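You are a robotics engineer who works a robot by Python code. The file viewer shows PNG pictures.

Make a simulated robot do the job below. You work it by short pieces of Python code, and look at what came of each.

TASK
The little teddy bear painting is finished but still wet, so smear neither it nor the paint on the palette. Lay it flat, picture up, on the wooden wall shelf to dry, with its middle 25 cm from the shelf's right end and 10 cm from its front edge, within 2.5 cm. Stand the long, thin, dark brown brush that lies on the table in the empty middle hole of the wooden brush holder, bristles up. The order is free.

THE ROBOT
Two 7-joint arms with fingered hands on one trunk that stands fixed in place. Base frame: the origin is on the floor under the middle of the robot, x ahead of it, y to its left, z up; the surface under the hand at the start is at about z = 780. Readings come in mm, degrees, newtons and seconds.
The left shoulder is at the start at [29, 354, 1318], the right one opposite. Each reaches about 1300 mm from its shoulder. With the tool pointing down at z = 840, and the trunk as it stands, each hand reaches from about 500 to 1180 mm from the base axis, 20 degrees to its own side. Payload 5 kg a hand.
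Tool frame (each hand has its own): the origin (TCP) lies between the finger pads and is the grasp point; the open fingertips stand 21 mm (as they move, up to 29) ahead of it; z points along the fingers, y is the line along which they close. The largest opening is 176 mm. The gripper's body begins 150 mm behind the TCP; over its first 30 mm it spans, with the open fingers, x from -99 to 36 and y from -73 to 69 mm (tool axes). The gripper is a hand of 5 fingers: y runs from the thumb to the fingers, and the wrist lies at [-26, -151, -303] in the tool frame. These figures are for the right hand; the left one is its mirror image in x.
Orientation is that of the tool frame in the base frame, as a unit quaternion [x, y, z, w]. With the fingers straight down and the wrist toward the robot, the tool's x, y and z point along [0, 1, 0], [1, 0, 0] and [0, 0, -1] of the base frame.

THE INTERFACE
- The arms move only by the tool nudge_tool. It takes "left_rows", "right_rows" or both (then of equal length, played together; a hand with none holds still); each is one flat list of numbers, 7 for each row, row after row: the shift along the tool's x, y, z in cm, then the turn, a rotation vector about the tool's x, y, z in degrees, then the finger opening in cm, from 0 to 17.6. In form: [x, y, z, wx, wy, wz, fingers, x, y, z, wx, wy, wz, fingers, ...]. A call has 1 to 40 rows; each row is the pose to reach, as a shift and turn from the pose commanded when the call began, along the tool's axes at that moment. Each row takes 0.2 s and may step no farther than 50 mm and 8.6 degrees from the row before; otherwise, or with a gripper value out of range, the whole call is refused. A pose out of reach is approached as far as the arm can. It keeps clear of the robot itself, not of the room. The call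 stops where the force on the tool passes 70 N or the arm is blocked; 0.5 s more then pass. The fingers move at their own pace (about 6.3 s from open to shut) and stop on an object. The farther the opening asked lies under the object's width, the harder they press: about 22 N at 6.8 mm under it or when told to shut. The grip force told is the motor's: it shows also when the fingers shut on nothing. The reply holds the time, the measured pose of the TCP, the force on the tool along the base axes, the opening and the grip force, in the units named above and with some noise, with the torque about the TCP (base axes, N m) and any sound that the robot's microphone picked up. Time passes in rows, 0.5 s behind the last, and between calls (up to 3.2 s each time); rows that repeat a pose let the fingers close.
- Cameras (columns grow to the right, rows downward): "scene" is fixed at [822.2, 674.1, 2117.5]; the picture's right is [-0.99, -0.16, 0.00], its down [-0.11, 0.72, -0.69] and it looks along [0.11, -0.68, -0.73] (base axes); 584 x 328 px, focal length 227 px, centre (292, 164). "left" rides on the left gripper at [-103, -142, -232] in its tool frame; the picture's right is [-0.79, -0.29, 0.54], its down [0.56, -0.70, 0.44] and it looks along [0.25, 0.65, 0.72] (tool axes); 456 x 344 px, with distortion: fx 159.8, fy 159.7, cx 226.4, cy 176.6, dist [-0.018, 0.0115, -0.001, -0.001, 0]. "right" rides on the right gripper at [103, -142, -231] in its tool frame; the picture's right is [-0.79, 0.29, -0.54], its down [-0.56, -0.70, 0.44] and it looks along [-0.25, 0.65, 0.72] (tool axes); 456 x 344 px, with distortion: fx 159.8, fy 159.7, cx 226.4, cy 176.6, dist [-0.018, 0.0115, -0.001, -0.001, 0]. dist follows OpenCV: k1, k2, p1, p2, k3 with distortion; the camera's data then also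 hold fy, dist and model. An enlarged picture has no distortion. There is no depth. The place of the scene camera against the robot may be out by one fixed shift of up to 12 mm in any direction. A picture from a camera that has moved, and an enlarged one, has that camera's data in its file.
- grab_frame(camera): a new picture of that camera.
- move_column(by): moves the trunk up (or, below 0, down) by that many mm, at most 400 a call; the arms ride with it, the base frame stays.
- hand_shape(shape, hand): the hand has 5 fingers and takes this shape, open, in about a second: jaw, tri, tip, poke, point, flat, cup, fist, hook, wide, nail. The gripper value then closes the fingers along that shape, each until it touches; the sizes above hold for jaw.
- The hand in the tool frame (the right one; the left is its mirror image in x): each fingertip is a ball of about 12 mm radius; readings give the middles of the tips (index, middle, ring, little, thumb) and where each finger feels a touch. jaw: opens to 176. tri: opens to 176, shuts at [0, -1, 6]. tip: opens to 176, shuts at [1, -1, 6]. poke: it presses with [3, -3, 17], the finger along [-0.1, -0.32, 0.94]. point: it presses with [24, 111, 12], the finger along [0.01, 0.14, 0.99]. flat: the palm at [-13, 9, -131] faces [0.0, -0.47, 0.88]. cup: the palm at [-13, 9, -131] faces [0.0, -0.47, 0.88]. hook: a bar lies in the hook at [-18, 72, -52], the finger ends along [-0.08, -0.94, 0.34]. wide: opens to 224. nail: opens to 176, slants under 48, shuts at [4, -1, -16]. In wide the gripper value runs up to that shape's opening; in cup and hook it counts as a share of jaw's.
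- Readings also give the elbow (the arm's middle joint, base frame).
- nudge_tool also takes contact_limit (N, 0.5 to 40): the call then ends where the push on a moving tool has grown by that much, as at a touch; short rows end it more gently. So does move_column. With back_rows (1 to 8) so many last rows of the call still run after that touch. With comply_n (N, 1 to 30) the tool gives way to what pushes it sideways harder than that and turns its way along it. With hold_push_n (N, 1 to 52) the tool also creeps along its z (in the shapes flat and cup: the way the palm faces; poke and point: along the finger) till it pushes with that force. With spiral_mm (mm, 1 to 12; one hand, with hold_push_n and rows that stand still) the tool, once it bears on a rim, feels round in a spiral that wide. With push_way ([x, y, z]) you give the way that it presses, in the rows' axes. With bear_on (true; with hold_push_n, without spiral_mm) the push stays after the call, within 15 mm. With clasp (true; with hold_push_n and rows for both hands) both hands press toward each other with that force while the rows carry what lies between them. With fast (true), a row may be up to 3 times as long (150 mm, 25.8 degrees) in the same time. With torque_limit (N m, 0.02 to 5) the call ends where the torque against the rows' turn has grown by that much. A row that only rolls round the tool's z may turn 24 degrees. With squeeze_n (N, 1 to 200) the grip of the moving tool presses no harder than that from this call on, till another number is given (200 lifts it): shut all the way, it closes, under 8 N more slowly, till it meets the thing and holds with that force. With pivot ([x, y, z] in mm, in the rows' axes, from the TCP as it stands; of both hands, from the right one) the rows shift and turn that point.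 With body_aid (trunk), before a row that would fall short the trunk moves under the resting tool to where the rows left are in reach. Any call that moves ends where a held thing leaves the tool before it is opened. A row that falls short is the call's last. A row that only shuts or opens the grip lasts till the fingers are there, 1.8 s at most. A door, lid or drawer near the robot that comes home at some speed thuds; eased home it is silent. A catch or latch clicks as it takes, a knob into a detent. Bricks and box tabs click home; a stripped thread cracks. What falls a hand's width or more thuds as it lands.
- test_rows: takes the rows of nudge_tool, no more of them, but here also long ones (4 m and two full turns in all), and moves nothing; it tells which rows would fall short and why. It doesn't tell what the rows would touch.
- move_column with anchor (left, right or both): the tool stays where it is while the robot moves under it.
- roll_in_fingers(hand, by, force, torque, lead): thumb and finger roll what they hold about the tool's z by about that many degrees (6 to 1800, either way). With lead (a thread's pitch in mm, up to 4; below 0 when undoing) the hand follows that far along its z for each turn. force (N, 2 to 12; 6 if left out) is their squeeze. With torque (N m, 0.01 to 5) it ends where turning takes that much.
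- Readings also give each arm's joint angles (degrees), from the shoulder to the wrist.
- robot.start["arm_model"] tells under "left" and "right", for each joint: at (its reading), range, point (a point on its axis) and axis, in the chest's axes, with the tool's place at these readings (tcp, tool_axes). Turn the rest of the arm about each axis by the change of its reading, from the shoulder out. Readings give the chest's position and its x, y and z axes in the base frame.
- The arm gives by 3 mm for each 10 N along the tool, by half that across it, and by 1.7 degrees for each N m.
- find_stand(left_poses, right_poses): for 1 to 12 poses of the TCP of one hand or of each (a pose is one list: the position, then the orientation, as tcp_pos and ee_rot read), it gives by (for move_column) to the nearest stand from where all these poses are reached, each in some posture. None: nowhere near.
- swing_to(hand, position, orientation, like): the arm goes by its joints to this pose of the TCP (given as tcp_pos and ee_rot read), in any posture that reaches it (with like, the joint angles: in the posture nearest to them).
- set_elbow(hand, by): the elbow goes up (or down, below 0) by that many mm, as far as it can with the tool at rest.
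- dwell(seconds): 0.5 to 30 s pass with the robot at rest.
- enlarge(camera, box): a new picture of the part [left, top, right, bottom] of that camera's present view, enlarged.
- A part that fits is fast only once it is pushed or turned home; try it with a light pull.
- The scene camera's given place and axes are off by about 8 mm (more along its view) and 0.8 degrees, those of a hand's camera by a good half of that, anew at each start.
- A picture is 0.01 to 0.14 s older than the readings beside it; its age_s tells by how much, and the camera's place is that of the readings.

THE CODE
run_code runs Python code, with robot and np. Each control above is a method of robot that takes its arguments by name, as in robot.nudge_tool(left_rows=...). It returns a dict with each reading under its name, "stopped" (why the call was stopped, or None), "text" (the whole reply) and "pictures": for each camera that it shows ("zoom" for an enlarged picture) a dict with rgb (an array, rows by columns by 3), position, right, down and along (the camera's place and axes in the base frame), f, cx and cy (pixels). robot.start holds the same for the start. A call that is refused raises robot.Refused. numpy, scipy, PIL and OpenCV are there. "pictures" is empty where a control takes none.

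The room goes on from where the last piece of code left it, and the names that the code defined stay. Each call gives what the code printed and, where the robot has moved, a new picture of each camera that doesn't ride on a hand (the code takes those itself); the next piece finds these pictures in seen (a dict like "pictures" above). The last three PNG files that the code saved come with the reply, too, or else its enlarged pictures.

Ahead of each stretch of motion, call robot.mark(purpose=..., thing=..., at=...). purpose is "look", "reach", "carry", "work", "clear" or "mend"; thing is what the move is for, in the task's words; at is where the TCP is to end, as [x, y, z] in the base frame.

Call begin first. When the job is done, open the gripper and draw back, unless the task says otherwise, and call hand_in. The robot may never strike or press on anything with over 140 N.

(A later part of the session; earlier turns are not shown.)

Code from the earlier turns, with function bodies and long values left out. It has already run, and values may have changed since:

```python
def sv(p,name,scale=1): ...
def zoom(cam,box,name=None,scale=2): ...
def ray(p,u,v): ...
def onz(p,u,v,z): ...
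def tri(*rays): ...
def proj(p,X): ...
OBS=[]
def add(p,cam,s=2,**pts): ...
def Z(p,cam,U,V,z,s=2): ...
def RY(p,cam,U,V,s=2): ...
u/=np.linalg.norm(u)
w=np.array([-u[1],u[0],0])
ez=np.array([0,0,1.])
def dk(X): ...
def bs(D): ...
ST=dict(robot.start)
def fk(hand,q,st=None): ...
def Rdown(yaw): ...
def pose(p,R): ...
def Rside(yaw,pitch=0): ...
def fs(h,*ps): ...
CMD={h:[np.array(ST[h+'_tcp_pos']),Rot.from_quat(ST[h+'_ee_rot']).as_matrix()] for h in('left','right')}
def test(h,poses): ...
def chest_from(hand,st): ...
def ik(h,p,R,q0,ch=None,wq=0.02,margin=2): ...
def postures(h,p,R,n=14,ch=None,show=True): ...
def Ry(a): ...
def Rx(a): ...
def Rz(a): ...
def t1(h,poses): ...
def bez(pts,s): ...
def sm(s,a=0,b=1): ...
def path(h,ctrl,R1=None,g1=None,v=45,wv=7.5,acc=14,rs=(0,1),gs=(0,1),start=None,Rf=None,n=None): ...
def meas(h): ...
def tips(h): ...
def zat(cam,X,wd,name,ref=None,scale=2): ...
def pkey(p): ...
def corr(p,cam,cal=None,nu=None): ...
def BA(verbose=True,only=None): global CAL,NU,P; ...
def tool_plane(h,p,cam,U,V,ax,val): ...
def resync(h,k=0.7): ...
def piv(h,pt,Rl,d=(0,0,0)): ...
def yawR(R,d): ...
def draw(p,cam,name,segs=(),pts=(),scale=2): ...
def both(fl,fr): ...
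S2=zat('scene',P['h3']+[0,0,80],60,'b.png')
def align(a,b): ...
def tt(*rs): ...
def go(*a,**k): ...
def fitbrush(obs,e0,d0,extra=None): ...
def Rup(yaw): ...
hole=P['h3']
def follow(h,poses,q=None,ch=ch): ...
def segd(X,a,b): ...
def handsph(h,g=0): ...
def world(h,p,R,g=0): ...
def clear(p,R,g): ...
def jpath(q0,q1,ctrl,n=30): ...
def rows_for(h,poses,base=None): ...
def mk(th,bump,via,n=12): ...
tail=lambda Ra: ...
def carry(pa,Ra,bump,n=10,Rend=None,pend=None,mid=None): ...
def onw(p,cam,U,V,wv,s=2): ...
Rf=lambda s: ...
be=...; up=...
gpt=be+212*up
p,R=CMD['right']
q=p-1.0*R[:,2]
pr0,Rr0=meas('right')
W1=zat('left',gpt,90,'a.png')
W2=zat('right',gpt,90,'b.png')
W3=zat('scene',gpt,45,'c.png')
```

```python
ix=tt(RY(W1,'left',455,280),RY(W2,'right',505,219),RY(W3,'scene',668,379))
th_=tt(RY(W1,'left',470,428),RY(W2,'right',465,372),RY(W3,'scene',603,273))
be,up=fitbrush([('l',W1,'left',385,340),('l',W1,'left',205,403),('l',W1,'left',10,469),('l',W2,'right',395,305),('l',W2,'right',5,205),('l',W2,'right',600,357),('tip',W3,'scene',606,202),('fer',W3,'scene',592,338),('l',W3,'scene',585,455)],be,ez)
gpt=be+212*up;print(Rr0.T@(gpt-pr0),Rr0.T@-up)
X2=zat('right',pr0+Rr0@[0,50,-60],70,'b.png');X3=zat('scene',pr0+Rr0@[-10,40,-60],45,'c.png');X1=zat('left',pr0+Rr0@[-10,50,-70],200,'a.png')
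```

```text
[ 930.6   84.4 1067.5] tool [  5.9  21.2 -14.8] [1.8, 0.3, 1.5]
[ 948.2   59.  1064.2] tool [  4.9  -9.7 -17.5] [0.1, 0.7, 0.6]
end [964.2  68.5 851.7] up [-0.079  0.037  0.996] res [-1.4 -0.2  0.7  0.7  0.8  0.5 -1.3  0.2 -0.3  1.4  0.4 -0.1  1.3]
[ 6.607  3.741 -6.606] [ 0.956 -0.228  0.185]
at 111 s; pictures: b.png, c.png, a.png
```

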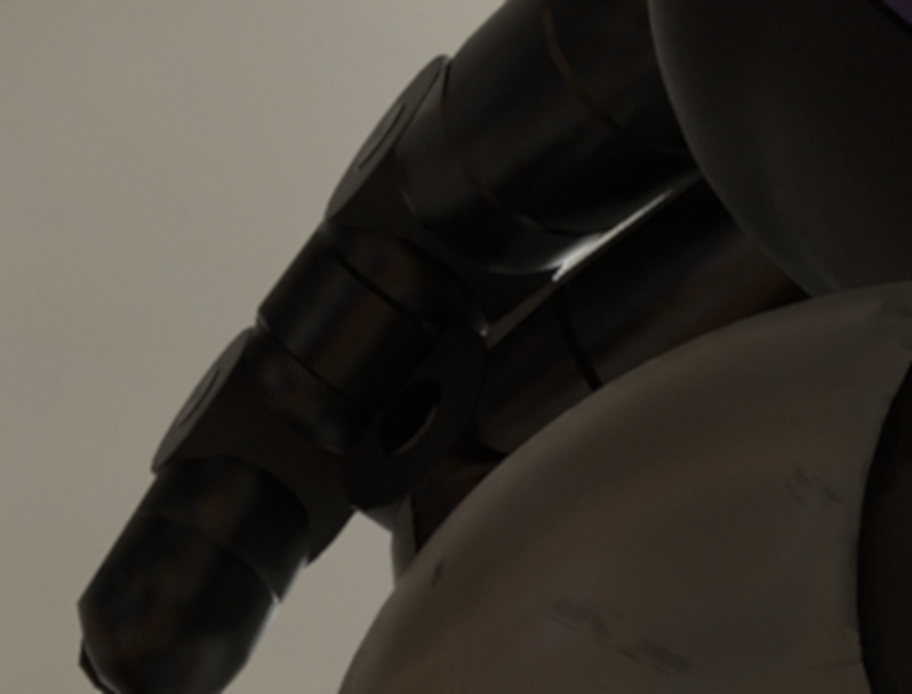

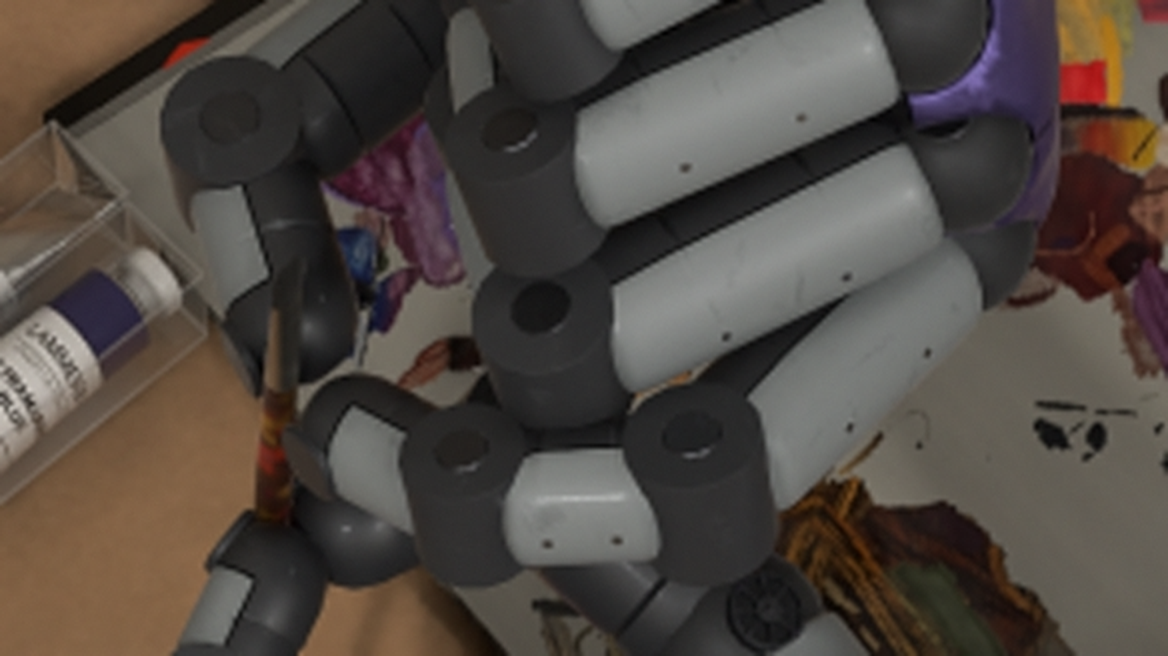

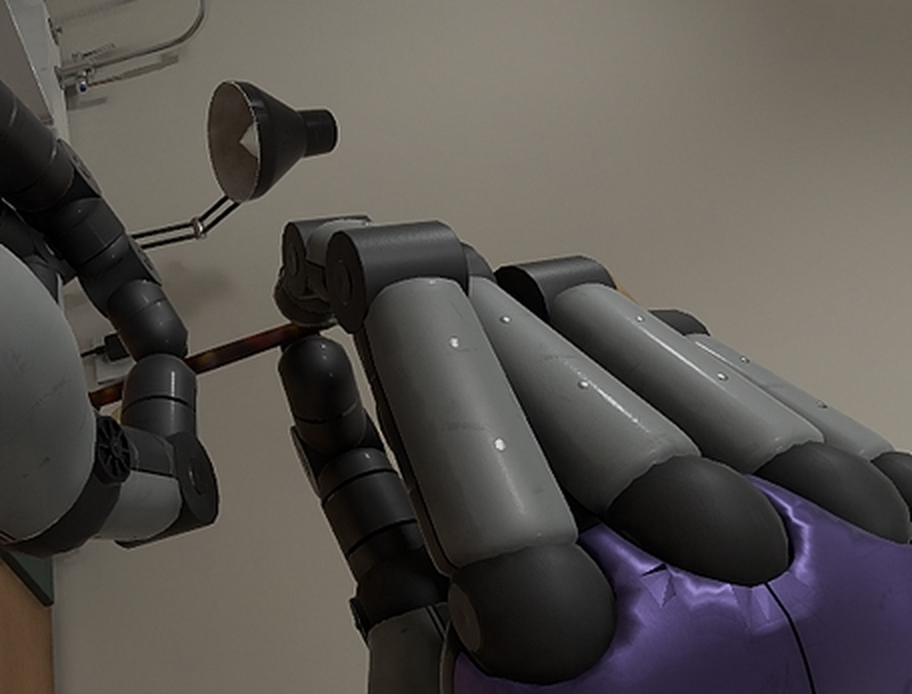

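```python
p,R=CMD['right'];q=p+0.8*R[:,2]
robot.mark(purpose='mend',thing='dark brown brush',at=[float(x) for x in q])
go(right=[(q,R,0)]*6,squeeze_n=8)
print('left',ST['left_width'],ST.get('left_touch'),ST['left_fingertips'],ST['left_ft_force'])
pr0,Rr0=meas('right')
W1=zat('left',gpt,90,'a.png');W2=zat('right',gpt,90,'b.png');W3=zat('scene',gpt,45,'c.png')
```

```text
right err [-0.822  0.075 -0.112] [-0.172 -0.162  0.275]
stopped: None
time: 112.2
right_tcp_pos: [956.5, 77.4, 1067.4]
right_ee_rot: [-0.209, 0.729, 0.273, 0.592]
right_ft_force: [0.9, 0.0, 0.4]
right_mean force: [-0.04, 0.02, 0.12]
right_torque: [0.03, -0.02, 0.01]
right_width: 0.0
right_gripper_force: 7.9
right_shape: nail
right_fingertips: [[7.5, 15.1, -14.1], [-18.7, -7.5, -85.9], [-43.1, -12.0, -99.1], [-62.5, -13.2, -109.5], [3.0, -10.3, -16.9]]
right_touch: [[5.5, 5.8, -9.4], -, -, -, [9.2, -1.3, -5.8]]
right_joint angles: [70.3, 24.7, -60.4, 79.1, -48.1, 34.3, 36.9]
right_elbow: [472.2, -533.9, 1040.1]
right joints allow a turn about the tool's z of: [120.0, -200.0]
trunk travel left (down, up): [-376.0, 425.0]
chest position: [37.6, -0.2, 1216.9]
chest axes: [[0.9952, 0.0, -0.0975], [0.0, 1.0, 0.0], [0.0975, 0.0, 0.9952]]
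left 0.0 [[-0.8, 3.1, -5.9], None, None, None, [2.5, -2.3, -6.1]] [[-4.8, 10.3, -14.9], [14.5, -4.9, -100.7], [44.5, -8.9, -112.1], [64.6, -10.7, -120.2], [-0.8, -13.1, -17.6]] [0.4, 0.4, 0.1]
at 112 s; pictures: scene, a.png, b.png, c.png
```

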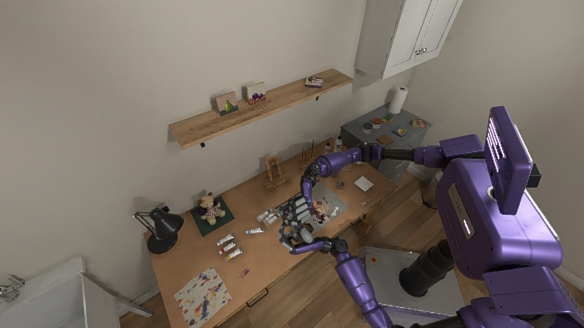

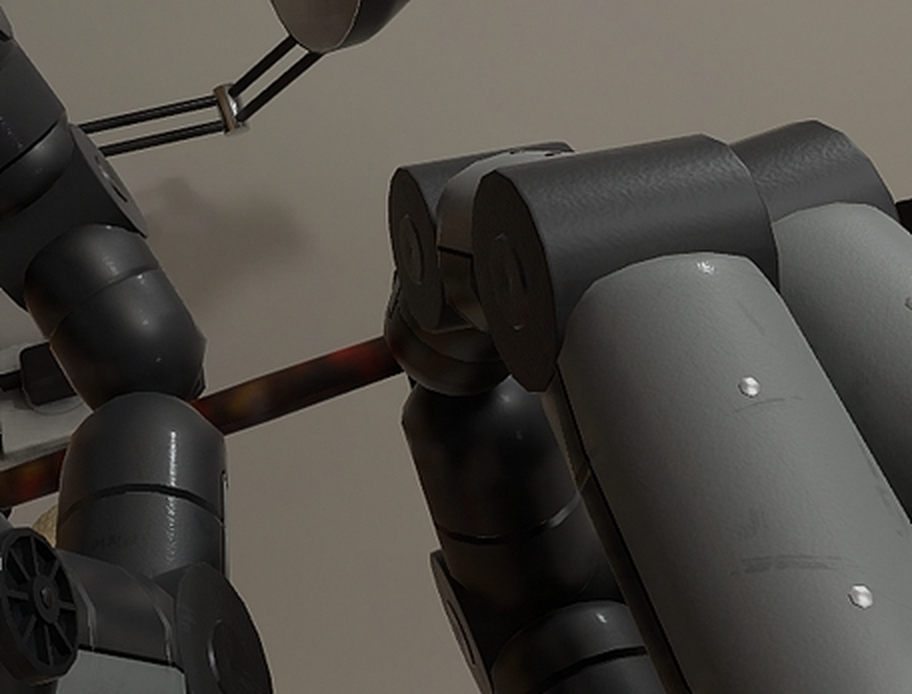

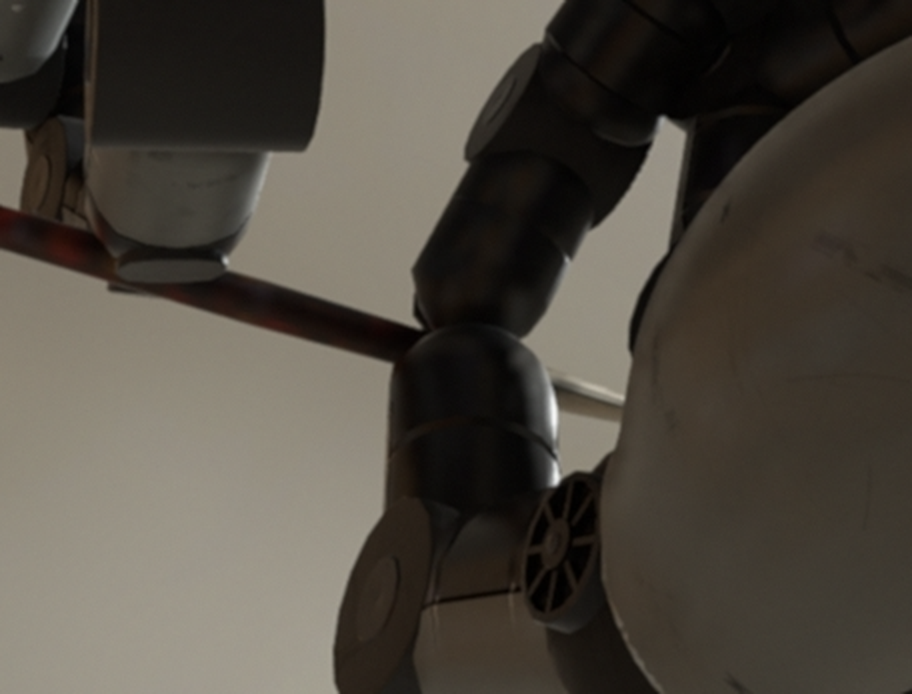

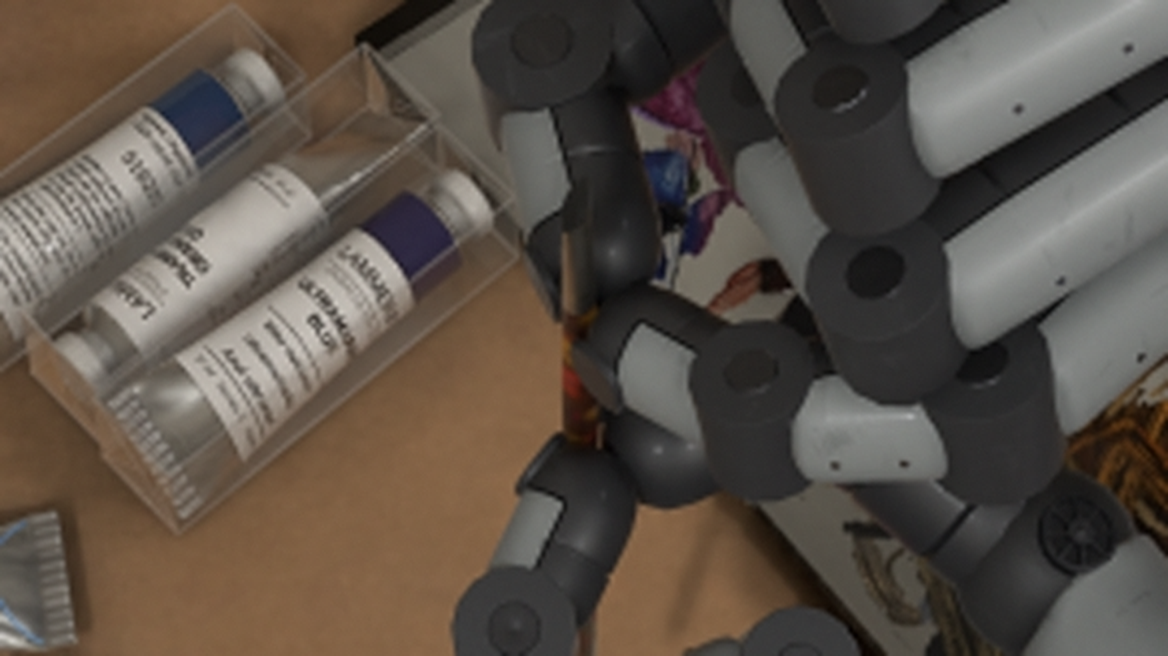

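```python
def dw(s):
    for key in ('left_touch','right_touch'): ST.pop(key,None)
    r=robot.dwell(seconds=s);ST.update(r)
    for h in('left','right'): print(h,ST[h+'_tcp_pos'],ST[h+'_width'],ST[h+'_gripper_force'],ST.get(h+'_touch'),ST[h+'_fingertips'],ST.get(h+'_mean force'))
dw(1.0)
pr0,Rr0=meas('right')
W1=zat('left',gpt,90,'a.png');W2=zat('right',gpt,90,'b.png');W3=zat('scene',gpt,45,'c.png')
```

```text
left [954.0, 70.6, 1011.8] 0.0 5.1 [[-0.5, 2.9, -5.8], None, None, None, [1.8, -2.7, -6.7]] [[-4.8, 10.3, -14.9], [14.5, -4.9, -100.7], [44.5, -8.9, -112.1], [64.6, -10.7, -120.2], [-0.8, -13.1, -17.6]] [-0.65, 1.17, 0.89]
right [957.7, 77.1, 1066.7] 0.0 7.8 [[0.8, 6.9, -6.3], None, None, None, [7.4, -1.3, -6.4]] [[4.9, 13.5, -14.7], [-15.0, -5.6, -102.3], [-43.3, -10.0, -112.4], [-63.6, -10.2, -123.5], [1.7, -9.2, -16.3]] [0.46, -0.95, 0.0]
at 113 s; pictures: scene, a.png, b.png, c.png
```

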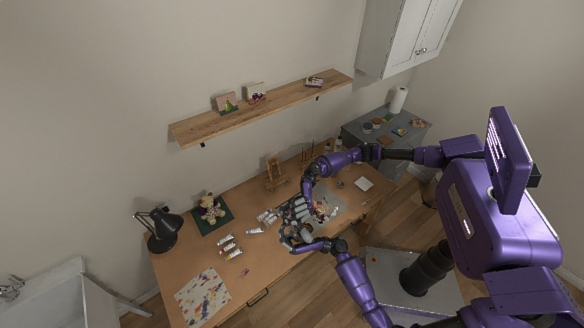

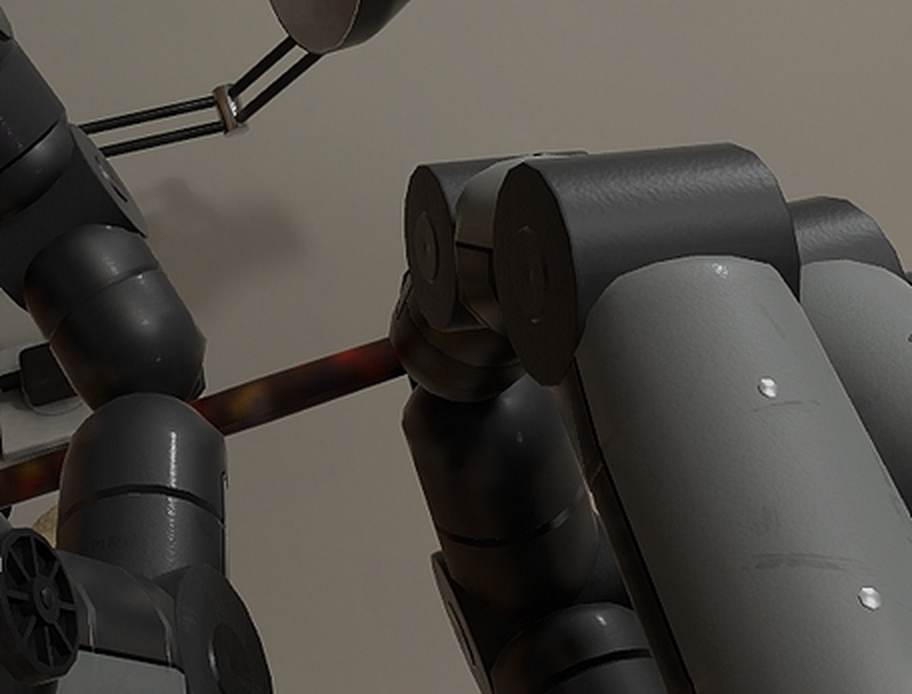

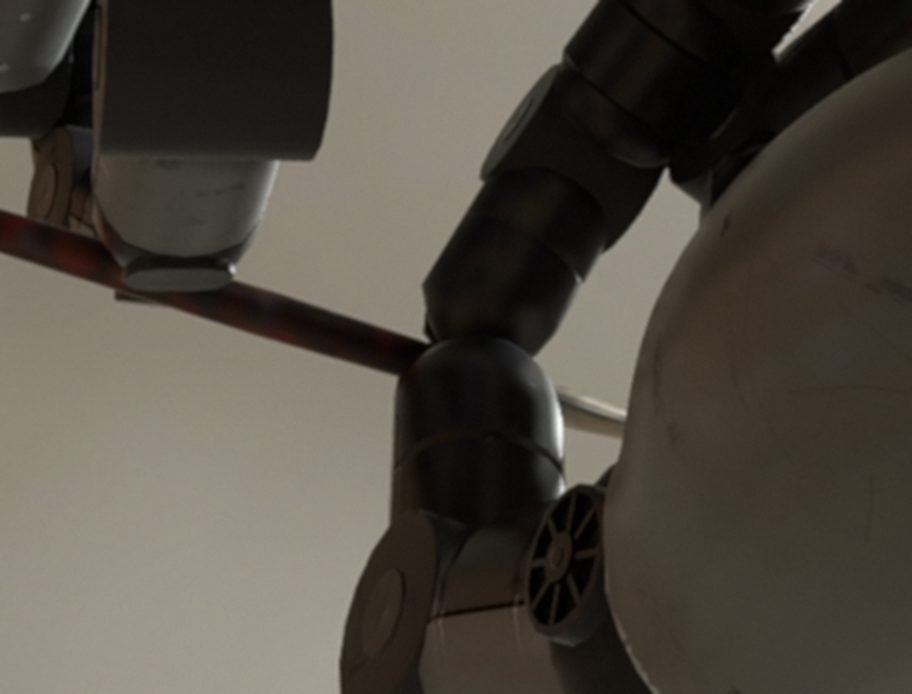

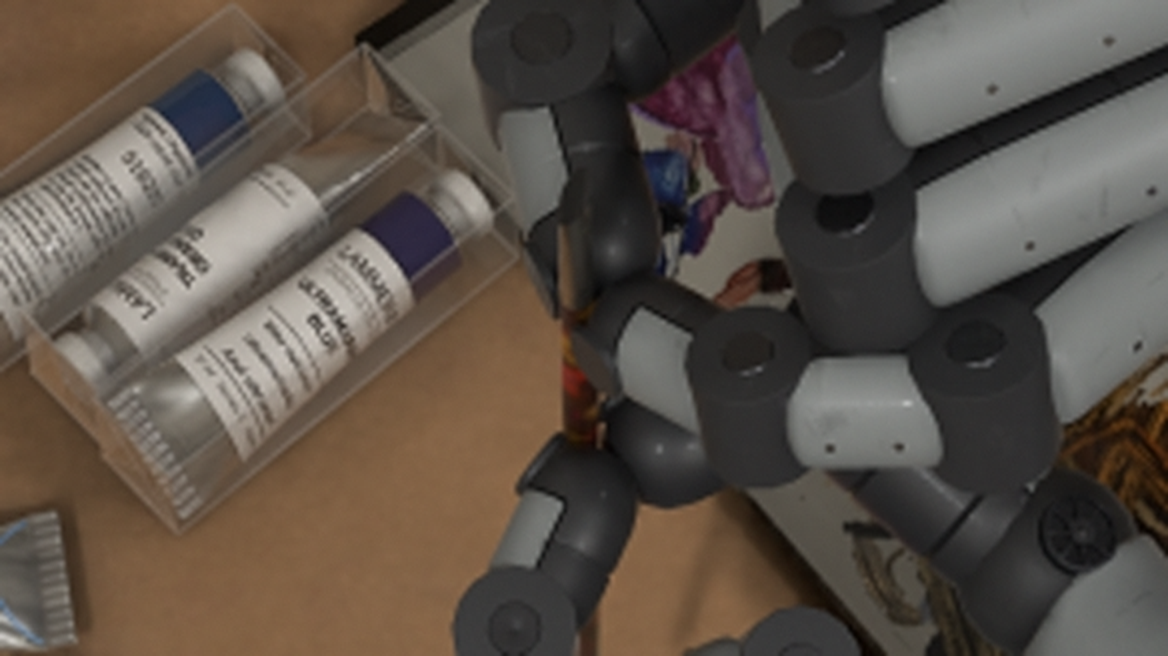

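```python
resync('left',.5)
p,R=CMD['left'];back=np.array([np.cos(np.radians(146)),np.sin(np.radians(146)),0])
pe=np.array([890,200,1012.]);Re=Rz(-32)@R
robot.mark(purpose='clear',thing='dark brown brush',at=[float(x) for x in pe])
go(left=[(p,R,20)])
print('right',ST['right_width'],ST.get('right_touch'),ST['right_fingertips'])
if ST.get('right_touch'):
    ps=path('left',[p+70*back,pe],Re,20,v=22,wv=6,acc=6,rs=(.3,1))
    pr0,Rr0=meas('right');X,r_=world('right',pr0,Rr0)
    cl=[]
    for pp_,RR,g in ps:
        LX,LR=world('left',pp_,RR,g);cl.append(round((np.linalg.norm(X[:,None]-LX[None],axis=2)-r_[:,None]-LR[None]).min()))
    tx=t1('left',ps);print(cl,tx)
    if tx.startswith('every') and min(cl)>8: go(left=ps)
print('right',ST['right_width'],ST.get('right_touch'),ST['right_fingertips'])
pr0,Rr0=meas('right');c=gpt-[0,0,80]
W1=zat('left',c,200,'a.png');W2=zat('right',c-[0,0,20],260,'b.png');W3=zat('scene',c,70,'c.png')
```

```text
left err [-0.3  0.  -0.4] [ 0.016 -0.117  0.017]
stopped: None
time: 114.7
left_tcp_pos: [954.2, 70.3, 1011.5]
left_ee_rot: [0.14, 0.536, -0.288, 0.781]
left_ft_force: [0.4, -0.5, -0.1]
left_mean force: [-0.31, 0.3, 0.53]
left_torque: [-0.02, -0.05, 0.05]
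left_width: 20.2
left_gripper_force: 0.0
left_shape: nail
left_fingertips: [[-4.1, 23.0, -13.8], [14.8, -6.9, -88.1], [42.4, -11.8, -97.5], [64.6, -14.0, -109.6], [-2.9, -24.3, -17.7]]
left_joint angles: [44.2, 17.9, -60.1, 92.5, 119.3, 60.2, 17.9]
left_elbow: [362.1, 476.7, 855.1]
left joints allow a turn about the tool's z of: [360.0, -40.0]
trunk travel left (down, up): [-376.0, 425.0]
chest position: [37.6, -0.2, 1216.9]
chest axes: [[0.9952, 0.0, -0.0975], [0.0, 1.0, 0.0], [0.0975, 0.0, 0.9952]]
right 0.0 [[2.7, 4.9, -9.2], None, None, None, [3.2, 1.1, -7.9]] [[4.9, 13.5, -14.7], [-15.1, -3.2, -103.4], [-43.8, -8.3, -115.2], [-64.8, -9.7, -123.7], [3.0, -9.0, -16.5]]
[31, 31, 30, 30, 35, 43, 52, 63, 78, 92, 101, 104] every row is in reach
left err [-0.6 -0.8 -1.2] [ 0.02  -0.017 -0.153]
stopped: None
time: 117.5
left_tcp_pos: [889.4, 199.2, 1010.8]
left_ee_rot: [0.283, 0.477, -0.493, 0.67]
left_ft_force: [0.0, -0.4, -0.1]
left_torque: [0.06, -0.03, -0.03]
left_width: 19.9
left_gripper_force: 0.1
left_shape: nail
left_fingertips: [[-7.0, 22.6, -14.2], [17.7, -7.1, -82.1], [42.4, -11.8, -97.5], [63.4, -14.0, -107.6], [-2.9, -24.3, -17.7]]
left_joint angles: [41.9, 46.0, -56.5, 100.2, 94.9, 23.5, 66.5]
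left_elbow: [279.7, 691.9, 935.2]
left joints allow a turn about the tool's z of: [140.0, -180.0]
trunk travel left (down, up): [-376.0, 425.0]
chest position: [37.5, -0.2, 1217.2]
chest axes: [[0.9953, 0.0, -0.0973], [0.0, 1.0, 0.0], [0.0973, 0.0, 0.9953]]
right 0.0 [[1.9, 5.1, -7.9], None, None, None, [1.4, 0.4, -6.2]] [[4.9, 13.5, -14.7], [-15.1, -3.2, -103.4], [-43.8, -8.3, -115.2], [-64.8, -9.7, -123.7], [3.0, -9.0, -16.5]]
at 118 s; pictures: scene, a.png, b.png, c.png
```

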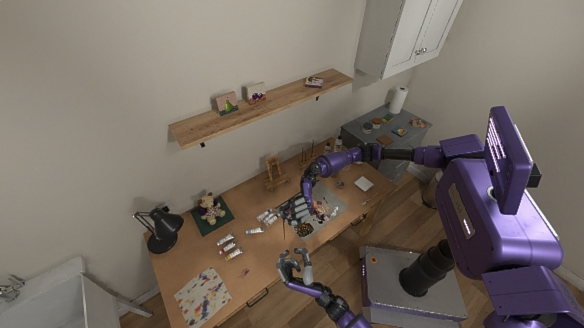

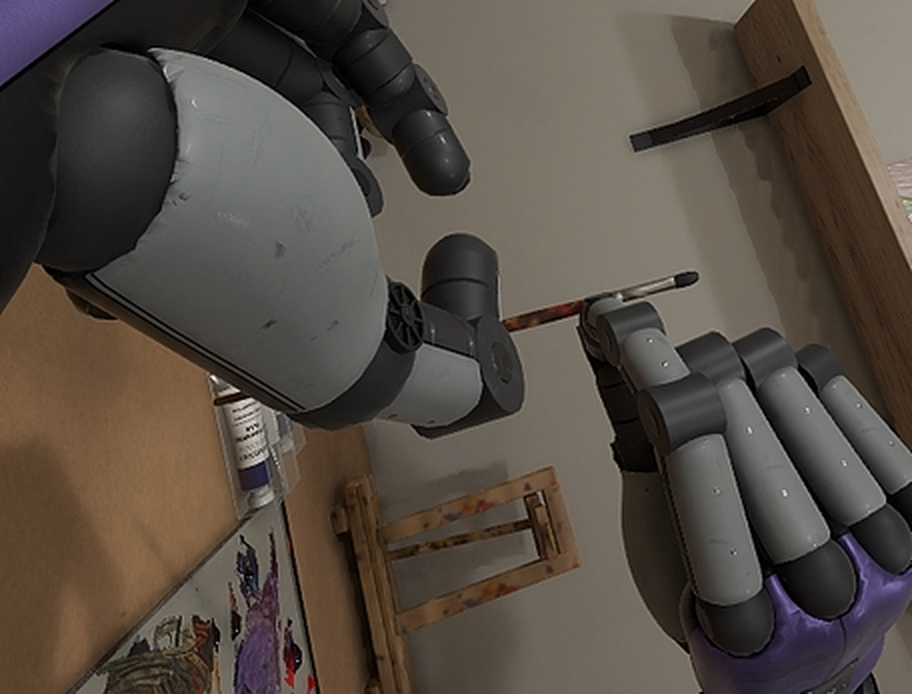

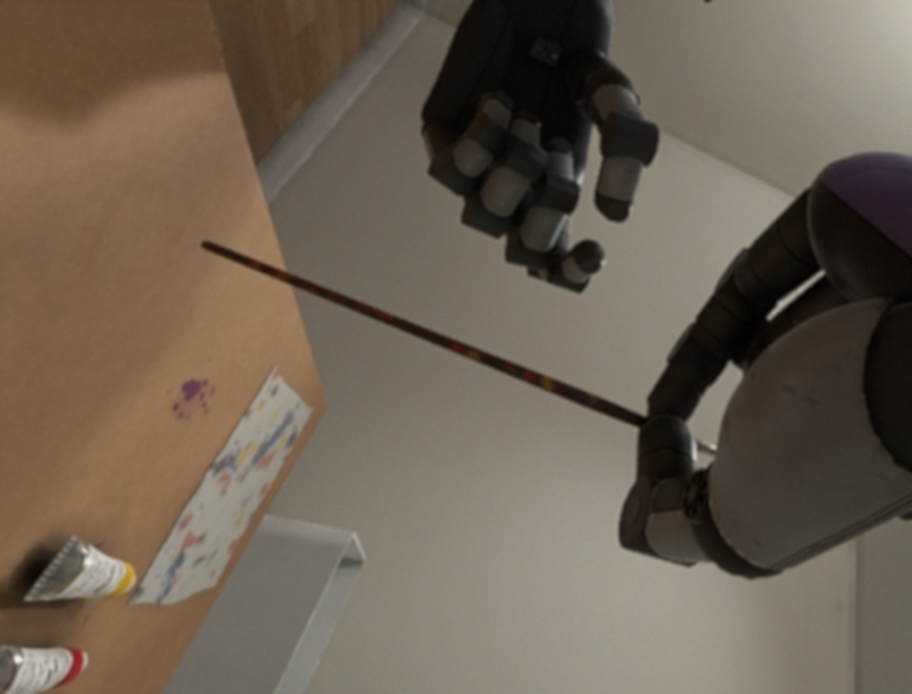

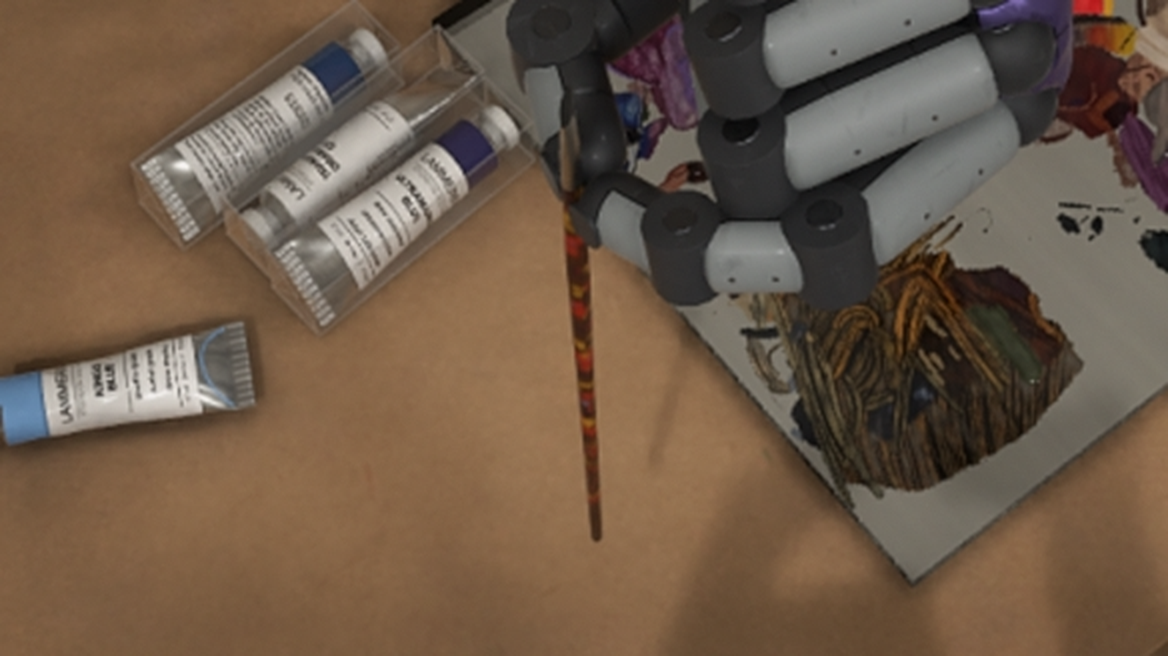

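```python
be,up=fitbrush([('tip',W1,'left',698,276),('l',W1,'left',510,325),('end',W2,'right',202,244),('l',W2,'right',635,418),('end',W3,'scene',597,542),('fer',W3,'scene',571,193)],be,ez)
eT=Rr0.T@(be-pr0);dT=Rr0.T@-up;print(eT,dT,'pinch',eT-212*dT)
add(S2,'scene',t1=(467,208),t2=(532,235),t4=(669,88))
for n in('t1','t2','t4'):
    X,e=tri(*[ray(corr(o[1],o[2]),o[3],o[4]) for o in OBS if o[0]==n]);P[n]=X;print(n,dk(X),e)
def nclear(p,R,g):
    X,r_=world('right',p,R,g);X=X[:11];r_=r_[:11]
    X=np.r_[X,(X[0:1]+X[1:2])/2,(X[5:6]+X[6:7])/2,(X[1:2]+X[2:3])/2];r_=np.r_[r_,13,15,13]
    return [round((segd(X,P['h'+k],P['t'+k])-r_).min()-3.5) for k in '124']
for yaw in (-45,-50,-55,-60,-65,-70):
    R=Rside(yaw)@align(dT,np.array([1.,0,0]))
    print(yaw,[(zz,nclear(np.r_[hole[:2],zz]-R@eT,R,g)) for zz,g in((790,0),(790,12),(805,12))])
```

```text
end [945.6  88.  851.8] up [ 0.018 -0.052  0.998] res [-0.2 -0.4 -0.6  0.9  0.6 -0.9 -1.4  1.4  0.4  1.5 -0.7  1.6  0.1  0.1]
[213.116 -17.075  30.018] [ 0.98  -0.1    0.169] pinch [ 5.263  4.169 -5.896]
t1 [-267.693 1039.14  1028.882] [0.3, 0.9, 0.9]
t2 [-235.479 1039.178  998.902] [0.4, 0.6, 0.6]
t4 [-171.095 1041.913 1038.167] [0.6, 0.3, 0.7]
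-45 [(790, [19, -2, 2]), (790, [14, -1, -2]), (805, [14, 7, -2])]
-50 [(790, [16, -4, 3]), (790, [12, -4, 0]), (805, [12, 6, 0])]
-55 [(790, [13, -7, 5]), (790, [9, -6, 2]), (805, [10, 4, 2])]
-60 [(790, [8, -10, 7]), (790, [5, -8, 4]), (805, [5, 3, 5])]
-65 [(790, [4, -12, 9]), (790, [0, -10, 7]), (805, [0, 3, 7])]
-70 [(790, [-1, -13, 11]), (790, [-5, -10, 9]), (805, [-5, 3, 9])]
at 118 s; pictures: none, as the robot has not moved
```

```python
resync('right',.5)
Rhold=Rside(-58)@align(dT,np.array([1.,0,0]))
def tcp_for(e): return np.array(e)-Rhold@eT
pA=tcp_for(hole+[0,0,50]-75*w-10*u);pB=tcp_for(hole+[0,0,15])
ps=path('right',[bs([-420,720,1130]),pA],Rhold,0,v=28,wv=6,acc=5,rs=(0,1))
tx=t1('right',ps+[(pB,Rhold,0),(pB-[0,0,60],Rhold,0),(pB-[0,0,50]-120*w,Rhold,10)]);print(len(ps),tx)
print(np.round([np.r_[dk(p+R@eT),dk(p+R@[103,-142,-231])] for p,R,_ in ps[::2]]))
chh=chest_from('right',ST)
print([np.round(dk(fk('right',q,chh)[2][3])) for q,e in follow('right',ps,ch=chh)][::3])
```

```text
29 every row is in reach
[[-729.  605.  853. -475.  727.  980.]
 [-709.  611.  857. -454.  732.  984.]
 [-672.  625.  864. -412.  735.  992.]
 [-622.  646.  872. -353.  728. 1002.]
 [-574.  669.  880. -297.  710. 1011.]
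 [-527.  695.  887. -248.  683. 1019.]
 [-483.  723.  892. -212.  654. 1027.]
 [-441.  752.  896. -191.  630. 1033.]
 [-400.  783.  899. -181.  613. 1037.]
 [-358.  818.  902. -178.  608. 1040.]
 [-316.  856.  903. -177.  617. 1042.]
 [-277.  895.  903. -170.  640. 1042.]
 [-242.  932.  902. -155.  670. 1042.]
 [-221.  956.  901. -140.  692. 1041.]
 [-213.  965.  900. -132.  700. 1040.]]
[array([  33.,  726., 1034.]), array([  72.,  741., 1037.]), array([ 159.,  770., 1069.]), array([ 234.,  794., 1221.]), array([ 258.,  785., 1302.]), array([ 252.,  781., 1325.]), array([ 232.,  780., 1335.]), array([ 230.,  780., 1336.]), array([ 264.,  779., 1329.]), array([ 296.,  776., 1321.])]
at 118 s; pictures: scene
```

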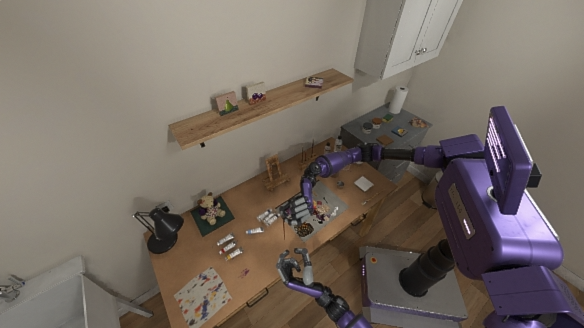

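```python
pM,RM,_=ps[12]
ps1=path('right',[pM],RM,0,v=28,wv=6,acc=6)
st2=(pM,RM,0)
ps2=path('right',[bs([-300,830,1115]),pA],Rhold,0,v=28,wv=6,acc=6,start=st2)
tx=t1('right',ps1+ps2);print(len(ps1),len(ps2),tx)
if tx.startswith('every'):
    robot.mark(purpose='carry',thing='dark brown brush',at=[float(x) for x in pB-[0,0,58]])
    go(right=ps1)
    print(dk(ST['right_elbow']))
    print(t1('right',ps2+[(pB,Rhold,0),(pB-[0,0,60],Rhold,0)]))
```

```text
15 18 every row is in reach
right err [0.672 0.859 0.288] [-0.303 -0.368  0.133]
stopped: None
time: 121.5
right_tcp_pos: [859.1, -183.9, 1107.8]
right_ee_rot: [0.045, 0.761, 0.048, 0.645]
right_ft_force: [1.0, 0.1, -0.8]
right_torque: [0.0, 0.03, -0.01]
right_width: 0.0
right_gripper_force: 7.4
right_shape: nail
right_fingertips: [[4.9, 13.5, -14.7], [-15.1, -3.2, -103.4], [-43.8, -8.3, -115.2], [-65.2, -8.4, -122.5], [3.0, -9.0, -16.5]]
right_touch: [[1.3, 5.0, -8.3], -, -, -, [0.2, 1.6, -6.0]]
right_joint angles: [118.2, 52.2, -124.1, 125.2, -24.0, -34.9, 44.8]
right_elbow: [352.0, -729.6, 1330.2]
right joints allow a turn about the tool's z of: [240.0, -230.0]
trunk travel left (down, up): [-376.0, 425.0]
chest position: [37.5, 0.1, 1216.8]
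chest axes: [[0.9952, 0.0001, -0.0975], [-0.0001, 1.0, -0.0003], [0.0975, 0.0003, 0.9952]]
[ 264.579  765.649 1330.2  ]
every row is in reach
at 121 s; pictures: scene
```

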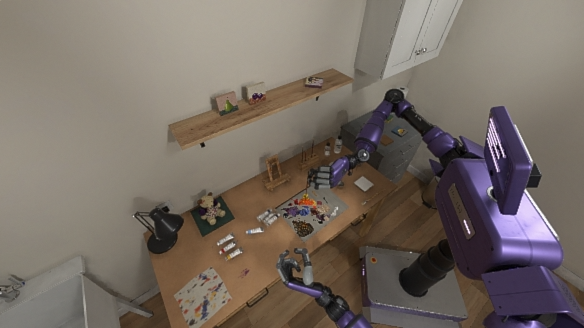

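```python
pB=tcp_for(hole+[0,0,22])
ps2=path('right',[pB+bs([-60,-190,22]),pB+bs([0,-80,15]),pB],Rhold,0,v=26,wv=6,acc=5,rs=(0,.85))
tx=t1('right',ps2+[(pB-[0,0,65],Rhold,0)]);print(len(ps2),tx)
print(np.round([dk(p+R@eT) for p,R,_ in ps2[-9:]]))
if tx.startswith('every'):
    go(right=ps2);print(dk(ST['right_elbow']))
    pr0,Rr0=meas('right');c=hole+[0,0,15]
    W1=zat('left',c+[0,0,100],76,'a.png');W2=zat('right',c,90,'b.png');W3=zat('scene',c,30,'c.png')
```

```text
22 every row is in reach
[[-253.  907.  888.]
 [-239.  928.  887.]
 [-226.  951.  885.]
 [-216.  975.  882.]
 [-209.  997.  879.]
 [-205. 1015.  877.]
 [-204. 1028.  875.]
 [-203. 1036.  873.]
 [-203. 1040.  872.]]
right err [-0.481  0.6    3.672] [-0.255 -0.024  0.024]
stopped: None
time: 126.5
right_tcp_pos: [876.1, -601.6, 1091.9]
right_ee_rot: [0.4, 0.65, -0.282, 0.581]
right_ft_force: [0.6, -0.7, -0.8]
right_torque: [0.02, 0.06, 0.04]
right_width: 0.0
right_gripper_force: 8.3
right_shape: nail
right_fingertips: [[4.9, 13.5, -14.7], [-15.1, -3.2, -103.4], [-43.8, -8.3, -115.2], [-65.0, -9.2, -123.0], [3.0, -9.0, -16.5]]
right_touch: [[2.2, 5.2, -8.0], -, -, -, [1.0, 0.8, -7.9]]
right_joint angles: [114.6, 62.1, -120.8, 120.7, 1.0, -76.2, 26.2]
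right_elbow: [293.4, -782.4, 1284.7]
right joints allow a turn about the tool's z of: [210.0, -180.0]
trunk travel left (down, up): [-376.0, 425.0]
chest position: [38.3, 0.1, 1216.7]
chest axes: [[0.9951, 0.0001, -0.0984], [-0.0001, 1.0, -0.0001], [0.0984, 0.0001, 0.9951]]
[ 343.363  761.797 1284.7  ]
at 126 s; pictures: scene, a.png, b.png, c.png
```

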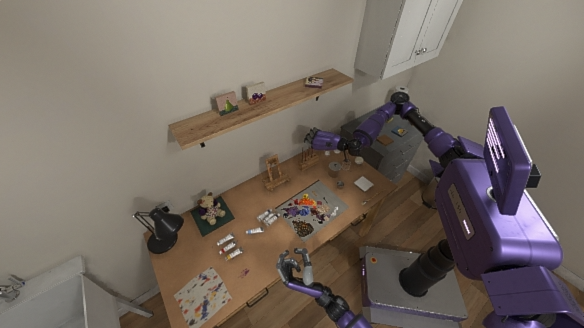

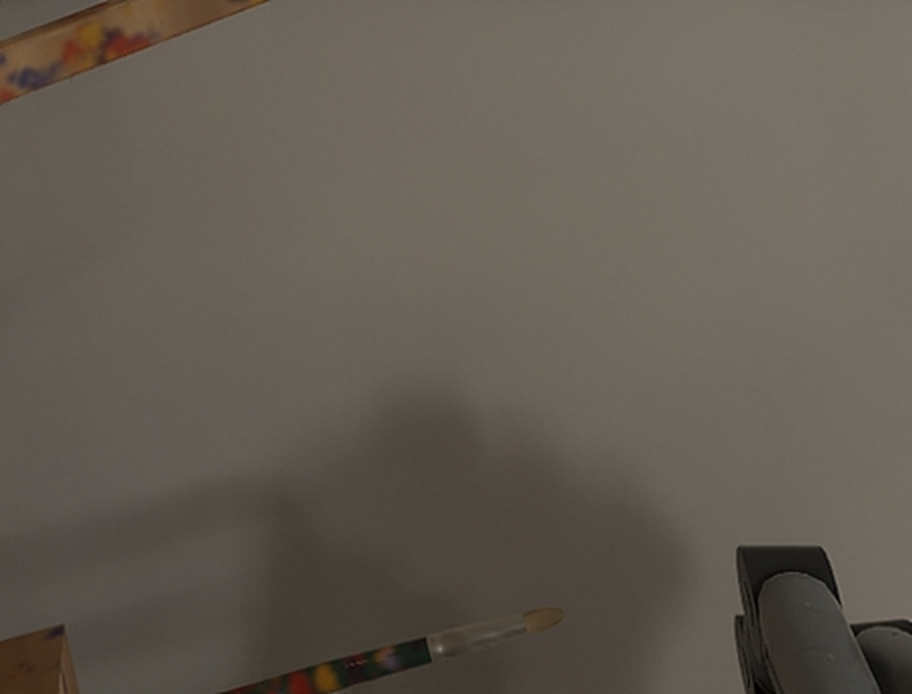

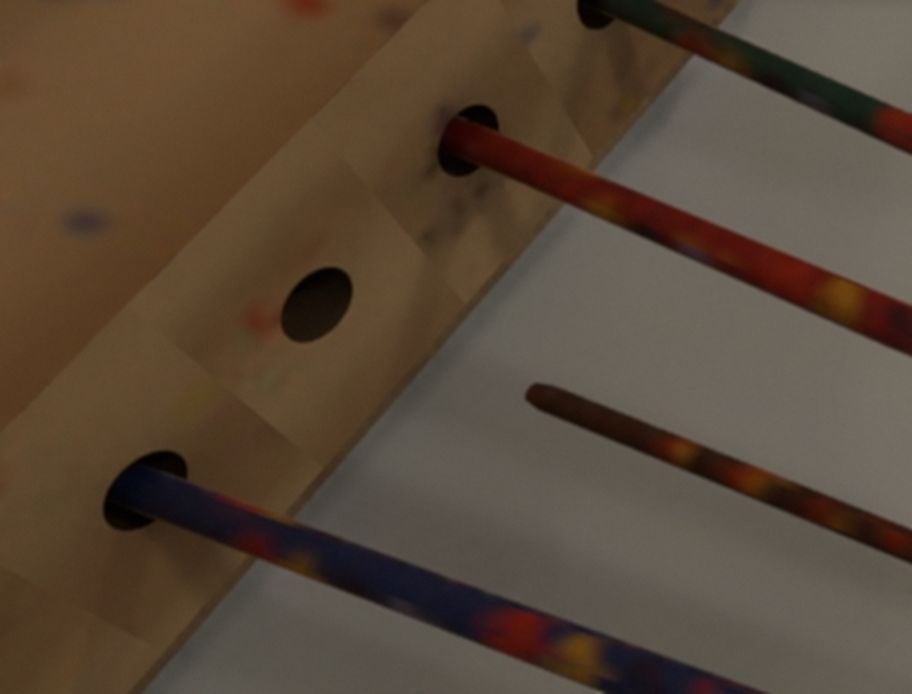

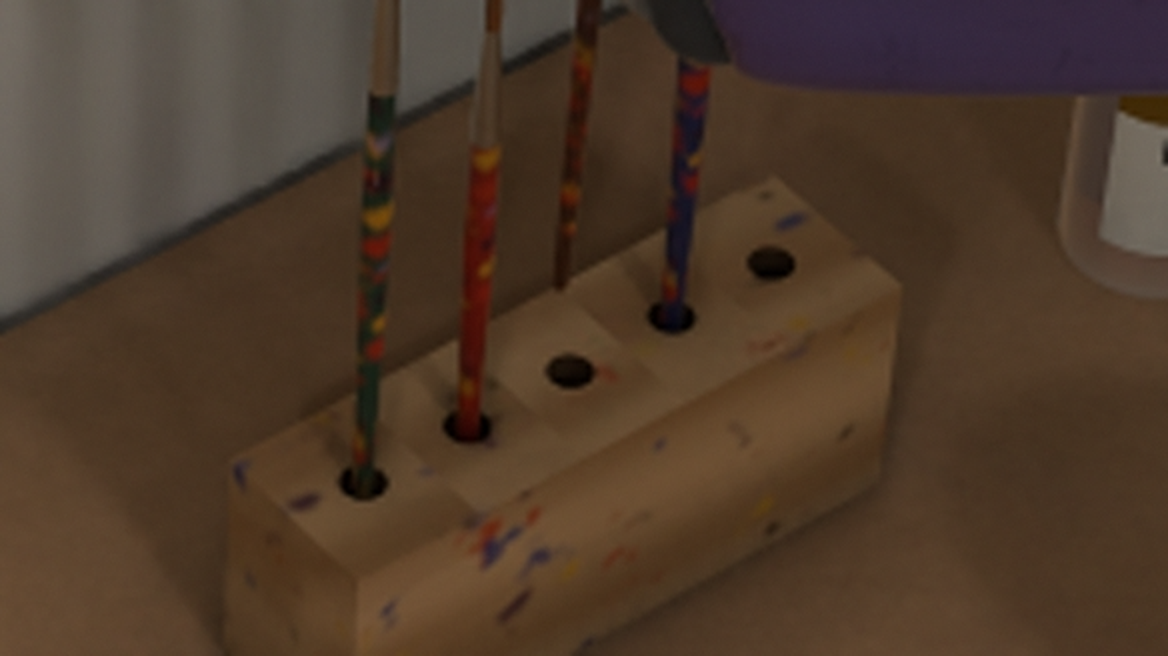

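```python
hh=tt(RY(W2,'right',317,304),RY(W3,'scene',570,371))
ee=tt(RY(W2,'right',531,393),RY(W3,'scene',560,288))
print('offset',ee-hh,dk(ee-hh))
e_,up=fitbrush([('end',W2,'right',531,393),('l',W2,'right',900,541),('end',W3,'scene',560,288),('l',W3,'scene',588,8)],ee,ez)
print('hole dia',np.linalg.norm(Z(W3,'scene',547,371,850.5)-Z(W3,'scene',594,371,850.5)))
print('pinch',pr0+Rr0@[5.3,3,-6]-hh)
```

```text
[ 877.4 -596.8  847.1] tool [241.2 -20.5  37.2] [0.2, 0.2]
[ 881.5 -599.1  873.4] tool [214.9 -15.6  36.9] [0.3, 0.3]
offset [ 4.118 -2.263 26.334] [-1.325  4.508 26.334]
end [ 881.5 -599.1  873.4] up [-0.017  0.011  1.   ] res [-0.2 -0.2 -0.2  0.   0.3  0.   0.  -0. ]
hole dia 11.45410948828801
pinch [ -1.947   2.791 240.922]
at 126 s; pictures: none, as the robot has not moved
```

```python
CMD['right']=[pr0.copy(),Rr0.copy()]
eT=Rr0.T@(ee-pr0);Rhold=align(up,ez)@Rr0
pC=tcp_for(hh+[0,0,5])
go(right=path('right',[pC+[0,0,10],pC],Rhold,0,v=7,acc=2.5))
pr0,Rr0=meas('right');c=hole+[0,0,15]
W2=zat('right',c,90,'b.png');W3=zat('scene',c,30,'c.png')
```

```text
right err [-0.145  1.101 -2.383] [ 0.232  0.132 -0.008]
stopped: None
time: 128.3
right_tcp_pos: [875.5, -600.7, 1068.2]
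right_ee_rot: [0.402, 0.658, -0.281, 0.572]
right_ft_force: [-0.7, 0.1, 0.9]
right_torque: [0.03, 0.03, -0.04]
right_width: 0.0
right_gripper_force: 8.1
right_shape: nail
right_fingertips: [[4.9, 13.5, -14.7], [-15.1, -3.2, -103.4], [-43.8, -8.3, -115.2], [-65.0, -9.2, -123.0], [3.0, -9.0, -16.5]]
right_touch: [[1.2, 6.2, -6.8], -, -, -, [2.2, 0.8, -7.3]]
right_joint angles: [113.2, 61.9, -121.2, 120.4, 0.6, -75.8, 27.5]
right_elbow: [297.8, -781.8, 1281.5]
right joints allow a turn about the tool's z of: [210.0, -190.0]
trunk travel left (down, up): [-376.0, 425.0]
chest position: [38.6, 0.7, 1218.7]
chest axes: [[0.9953, 0.0001, -0.0972], [-0.0001, 1.0, 0.0], [0.0972, 0.0, 0.9953]]
at 128 s; pictures: scene, b.png, c.png
```

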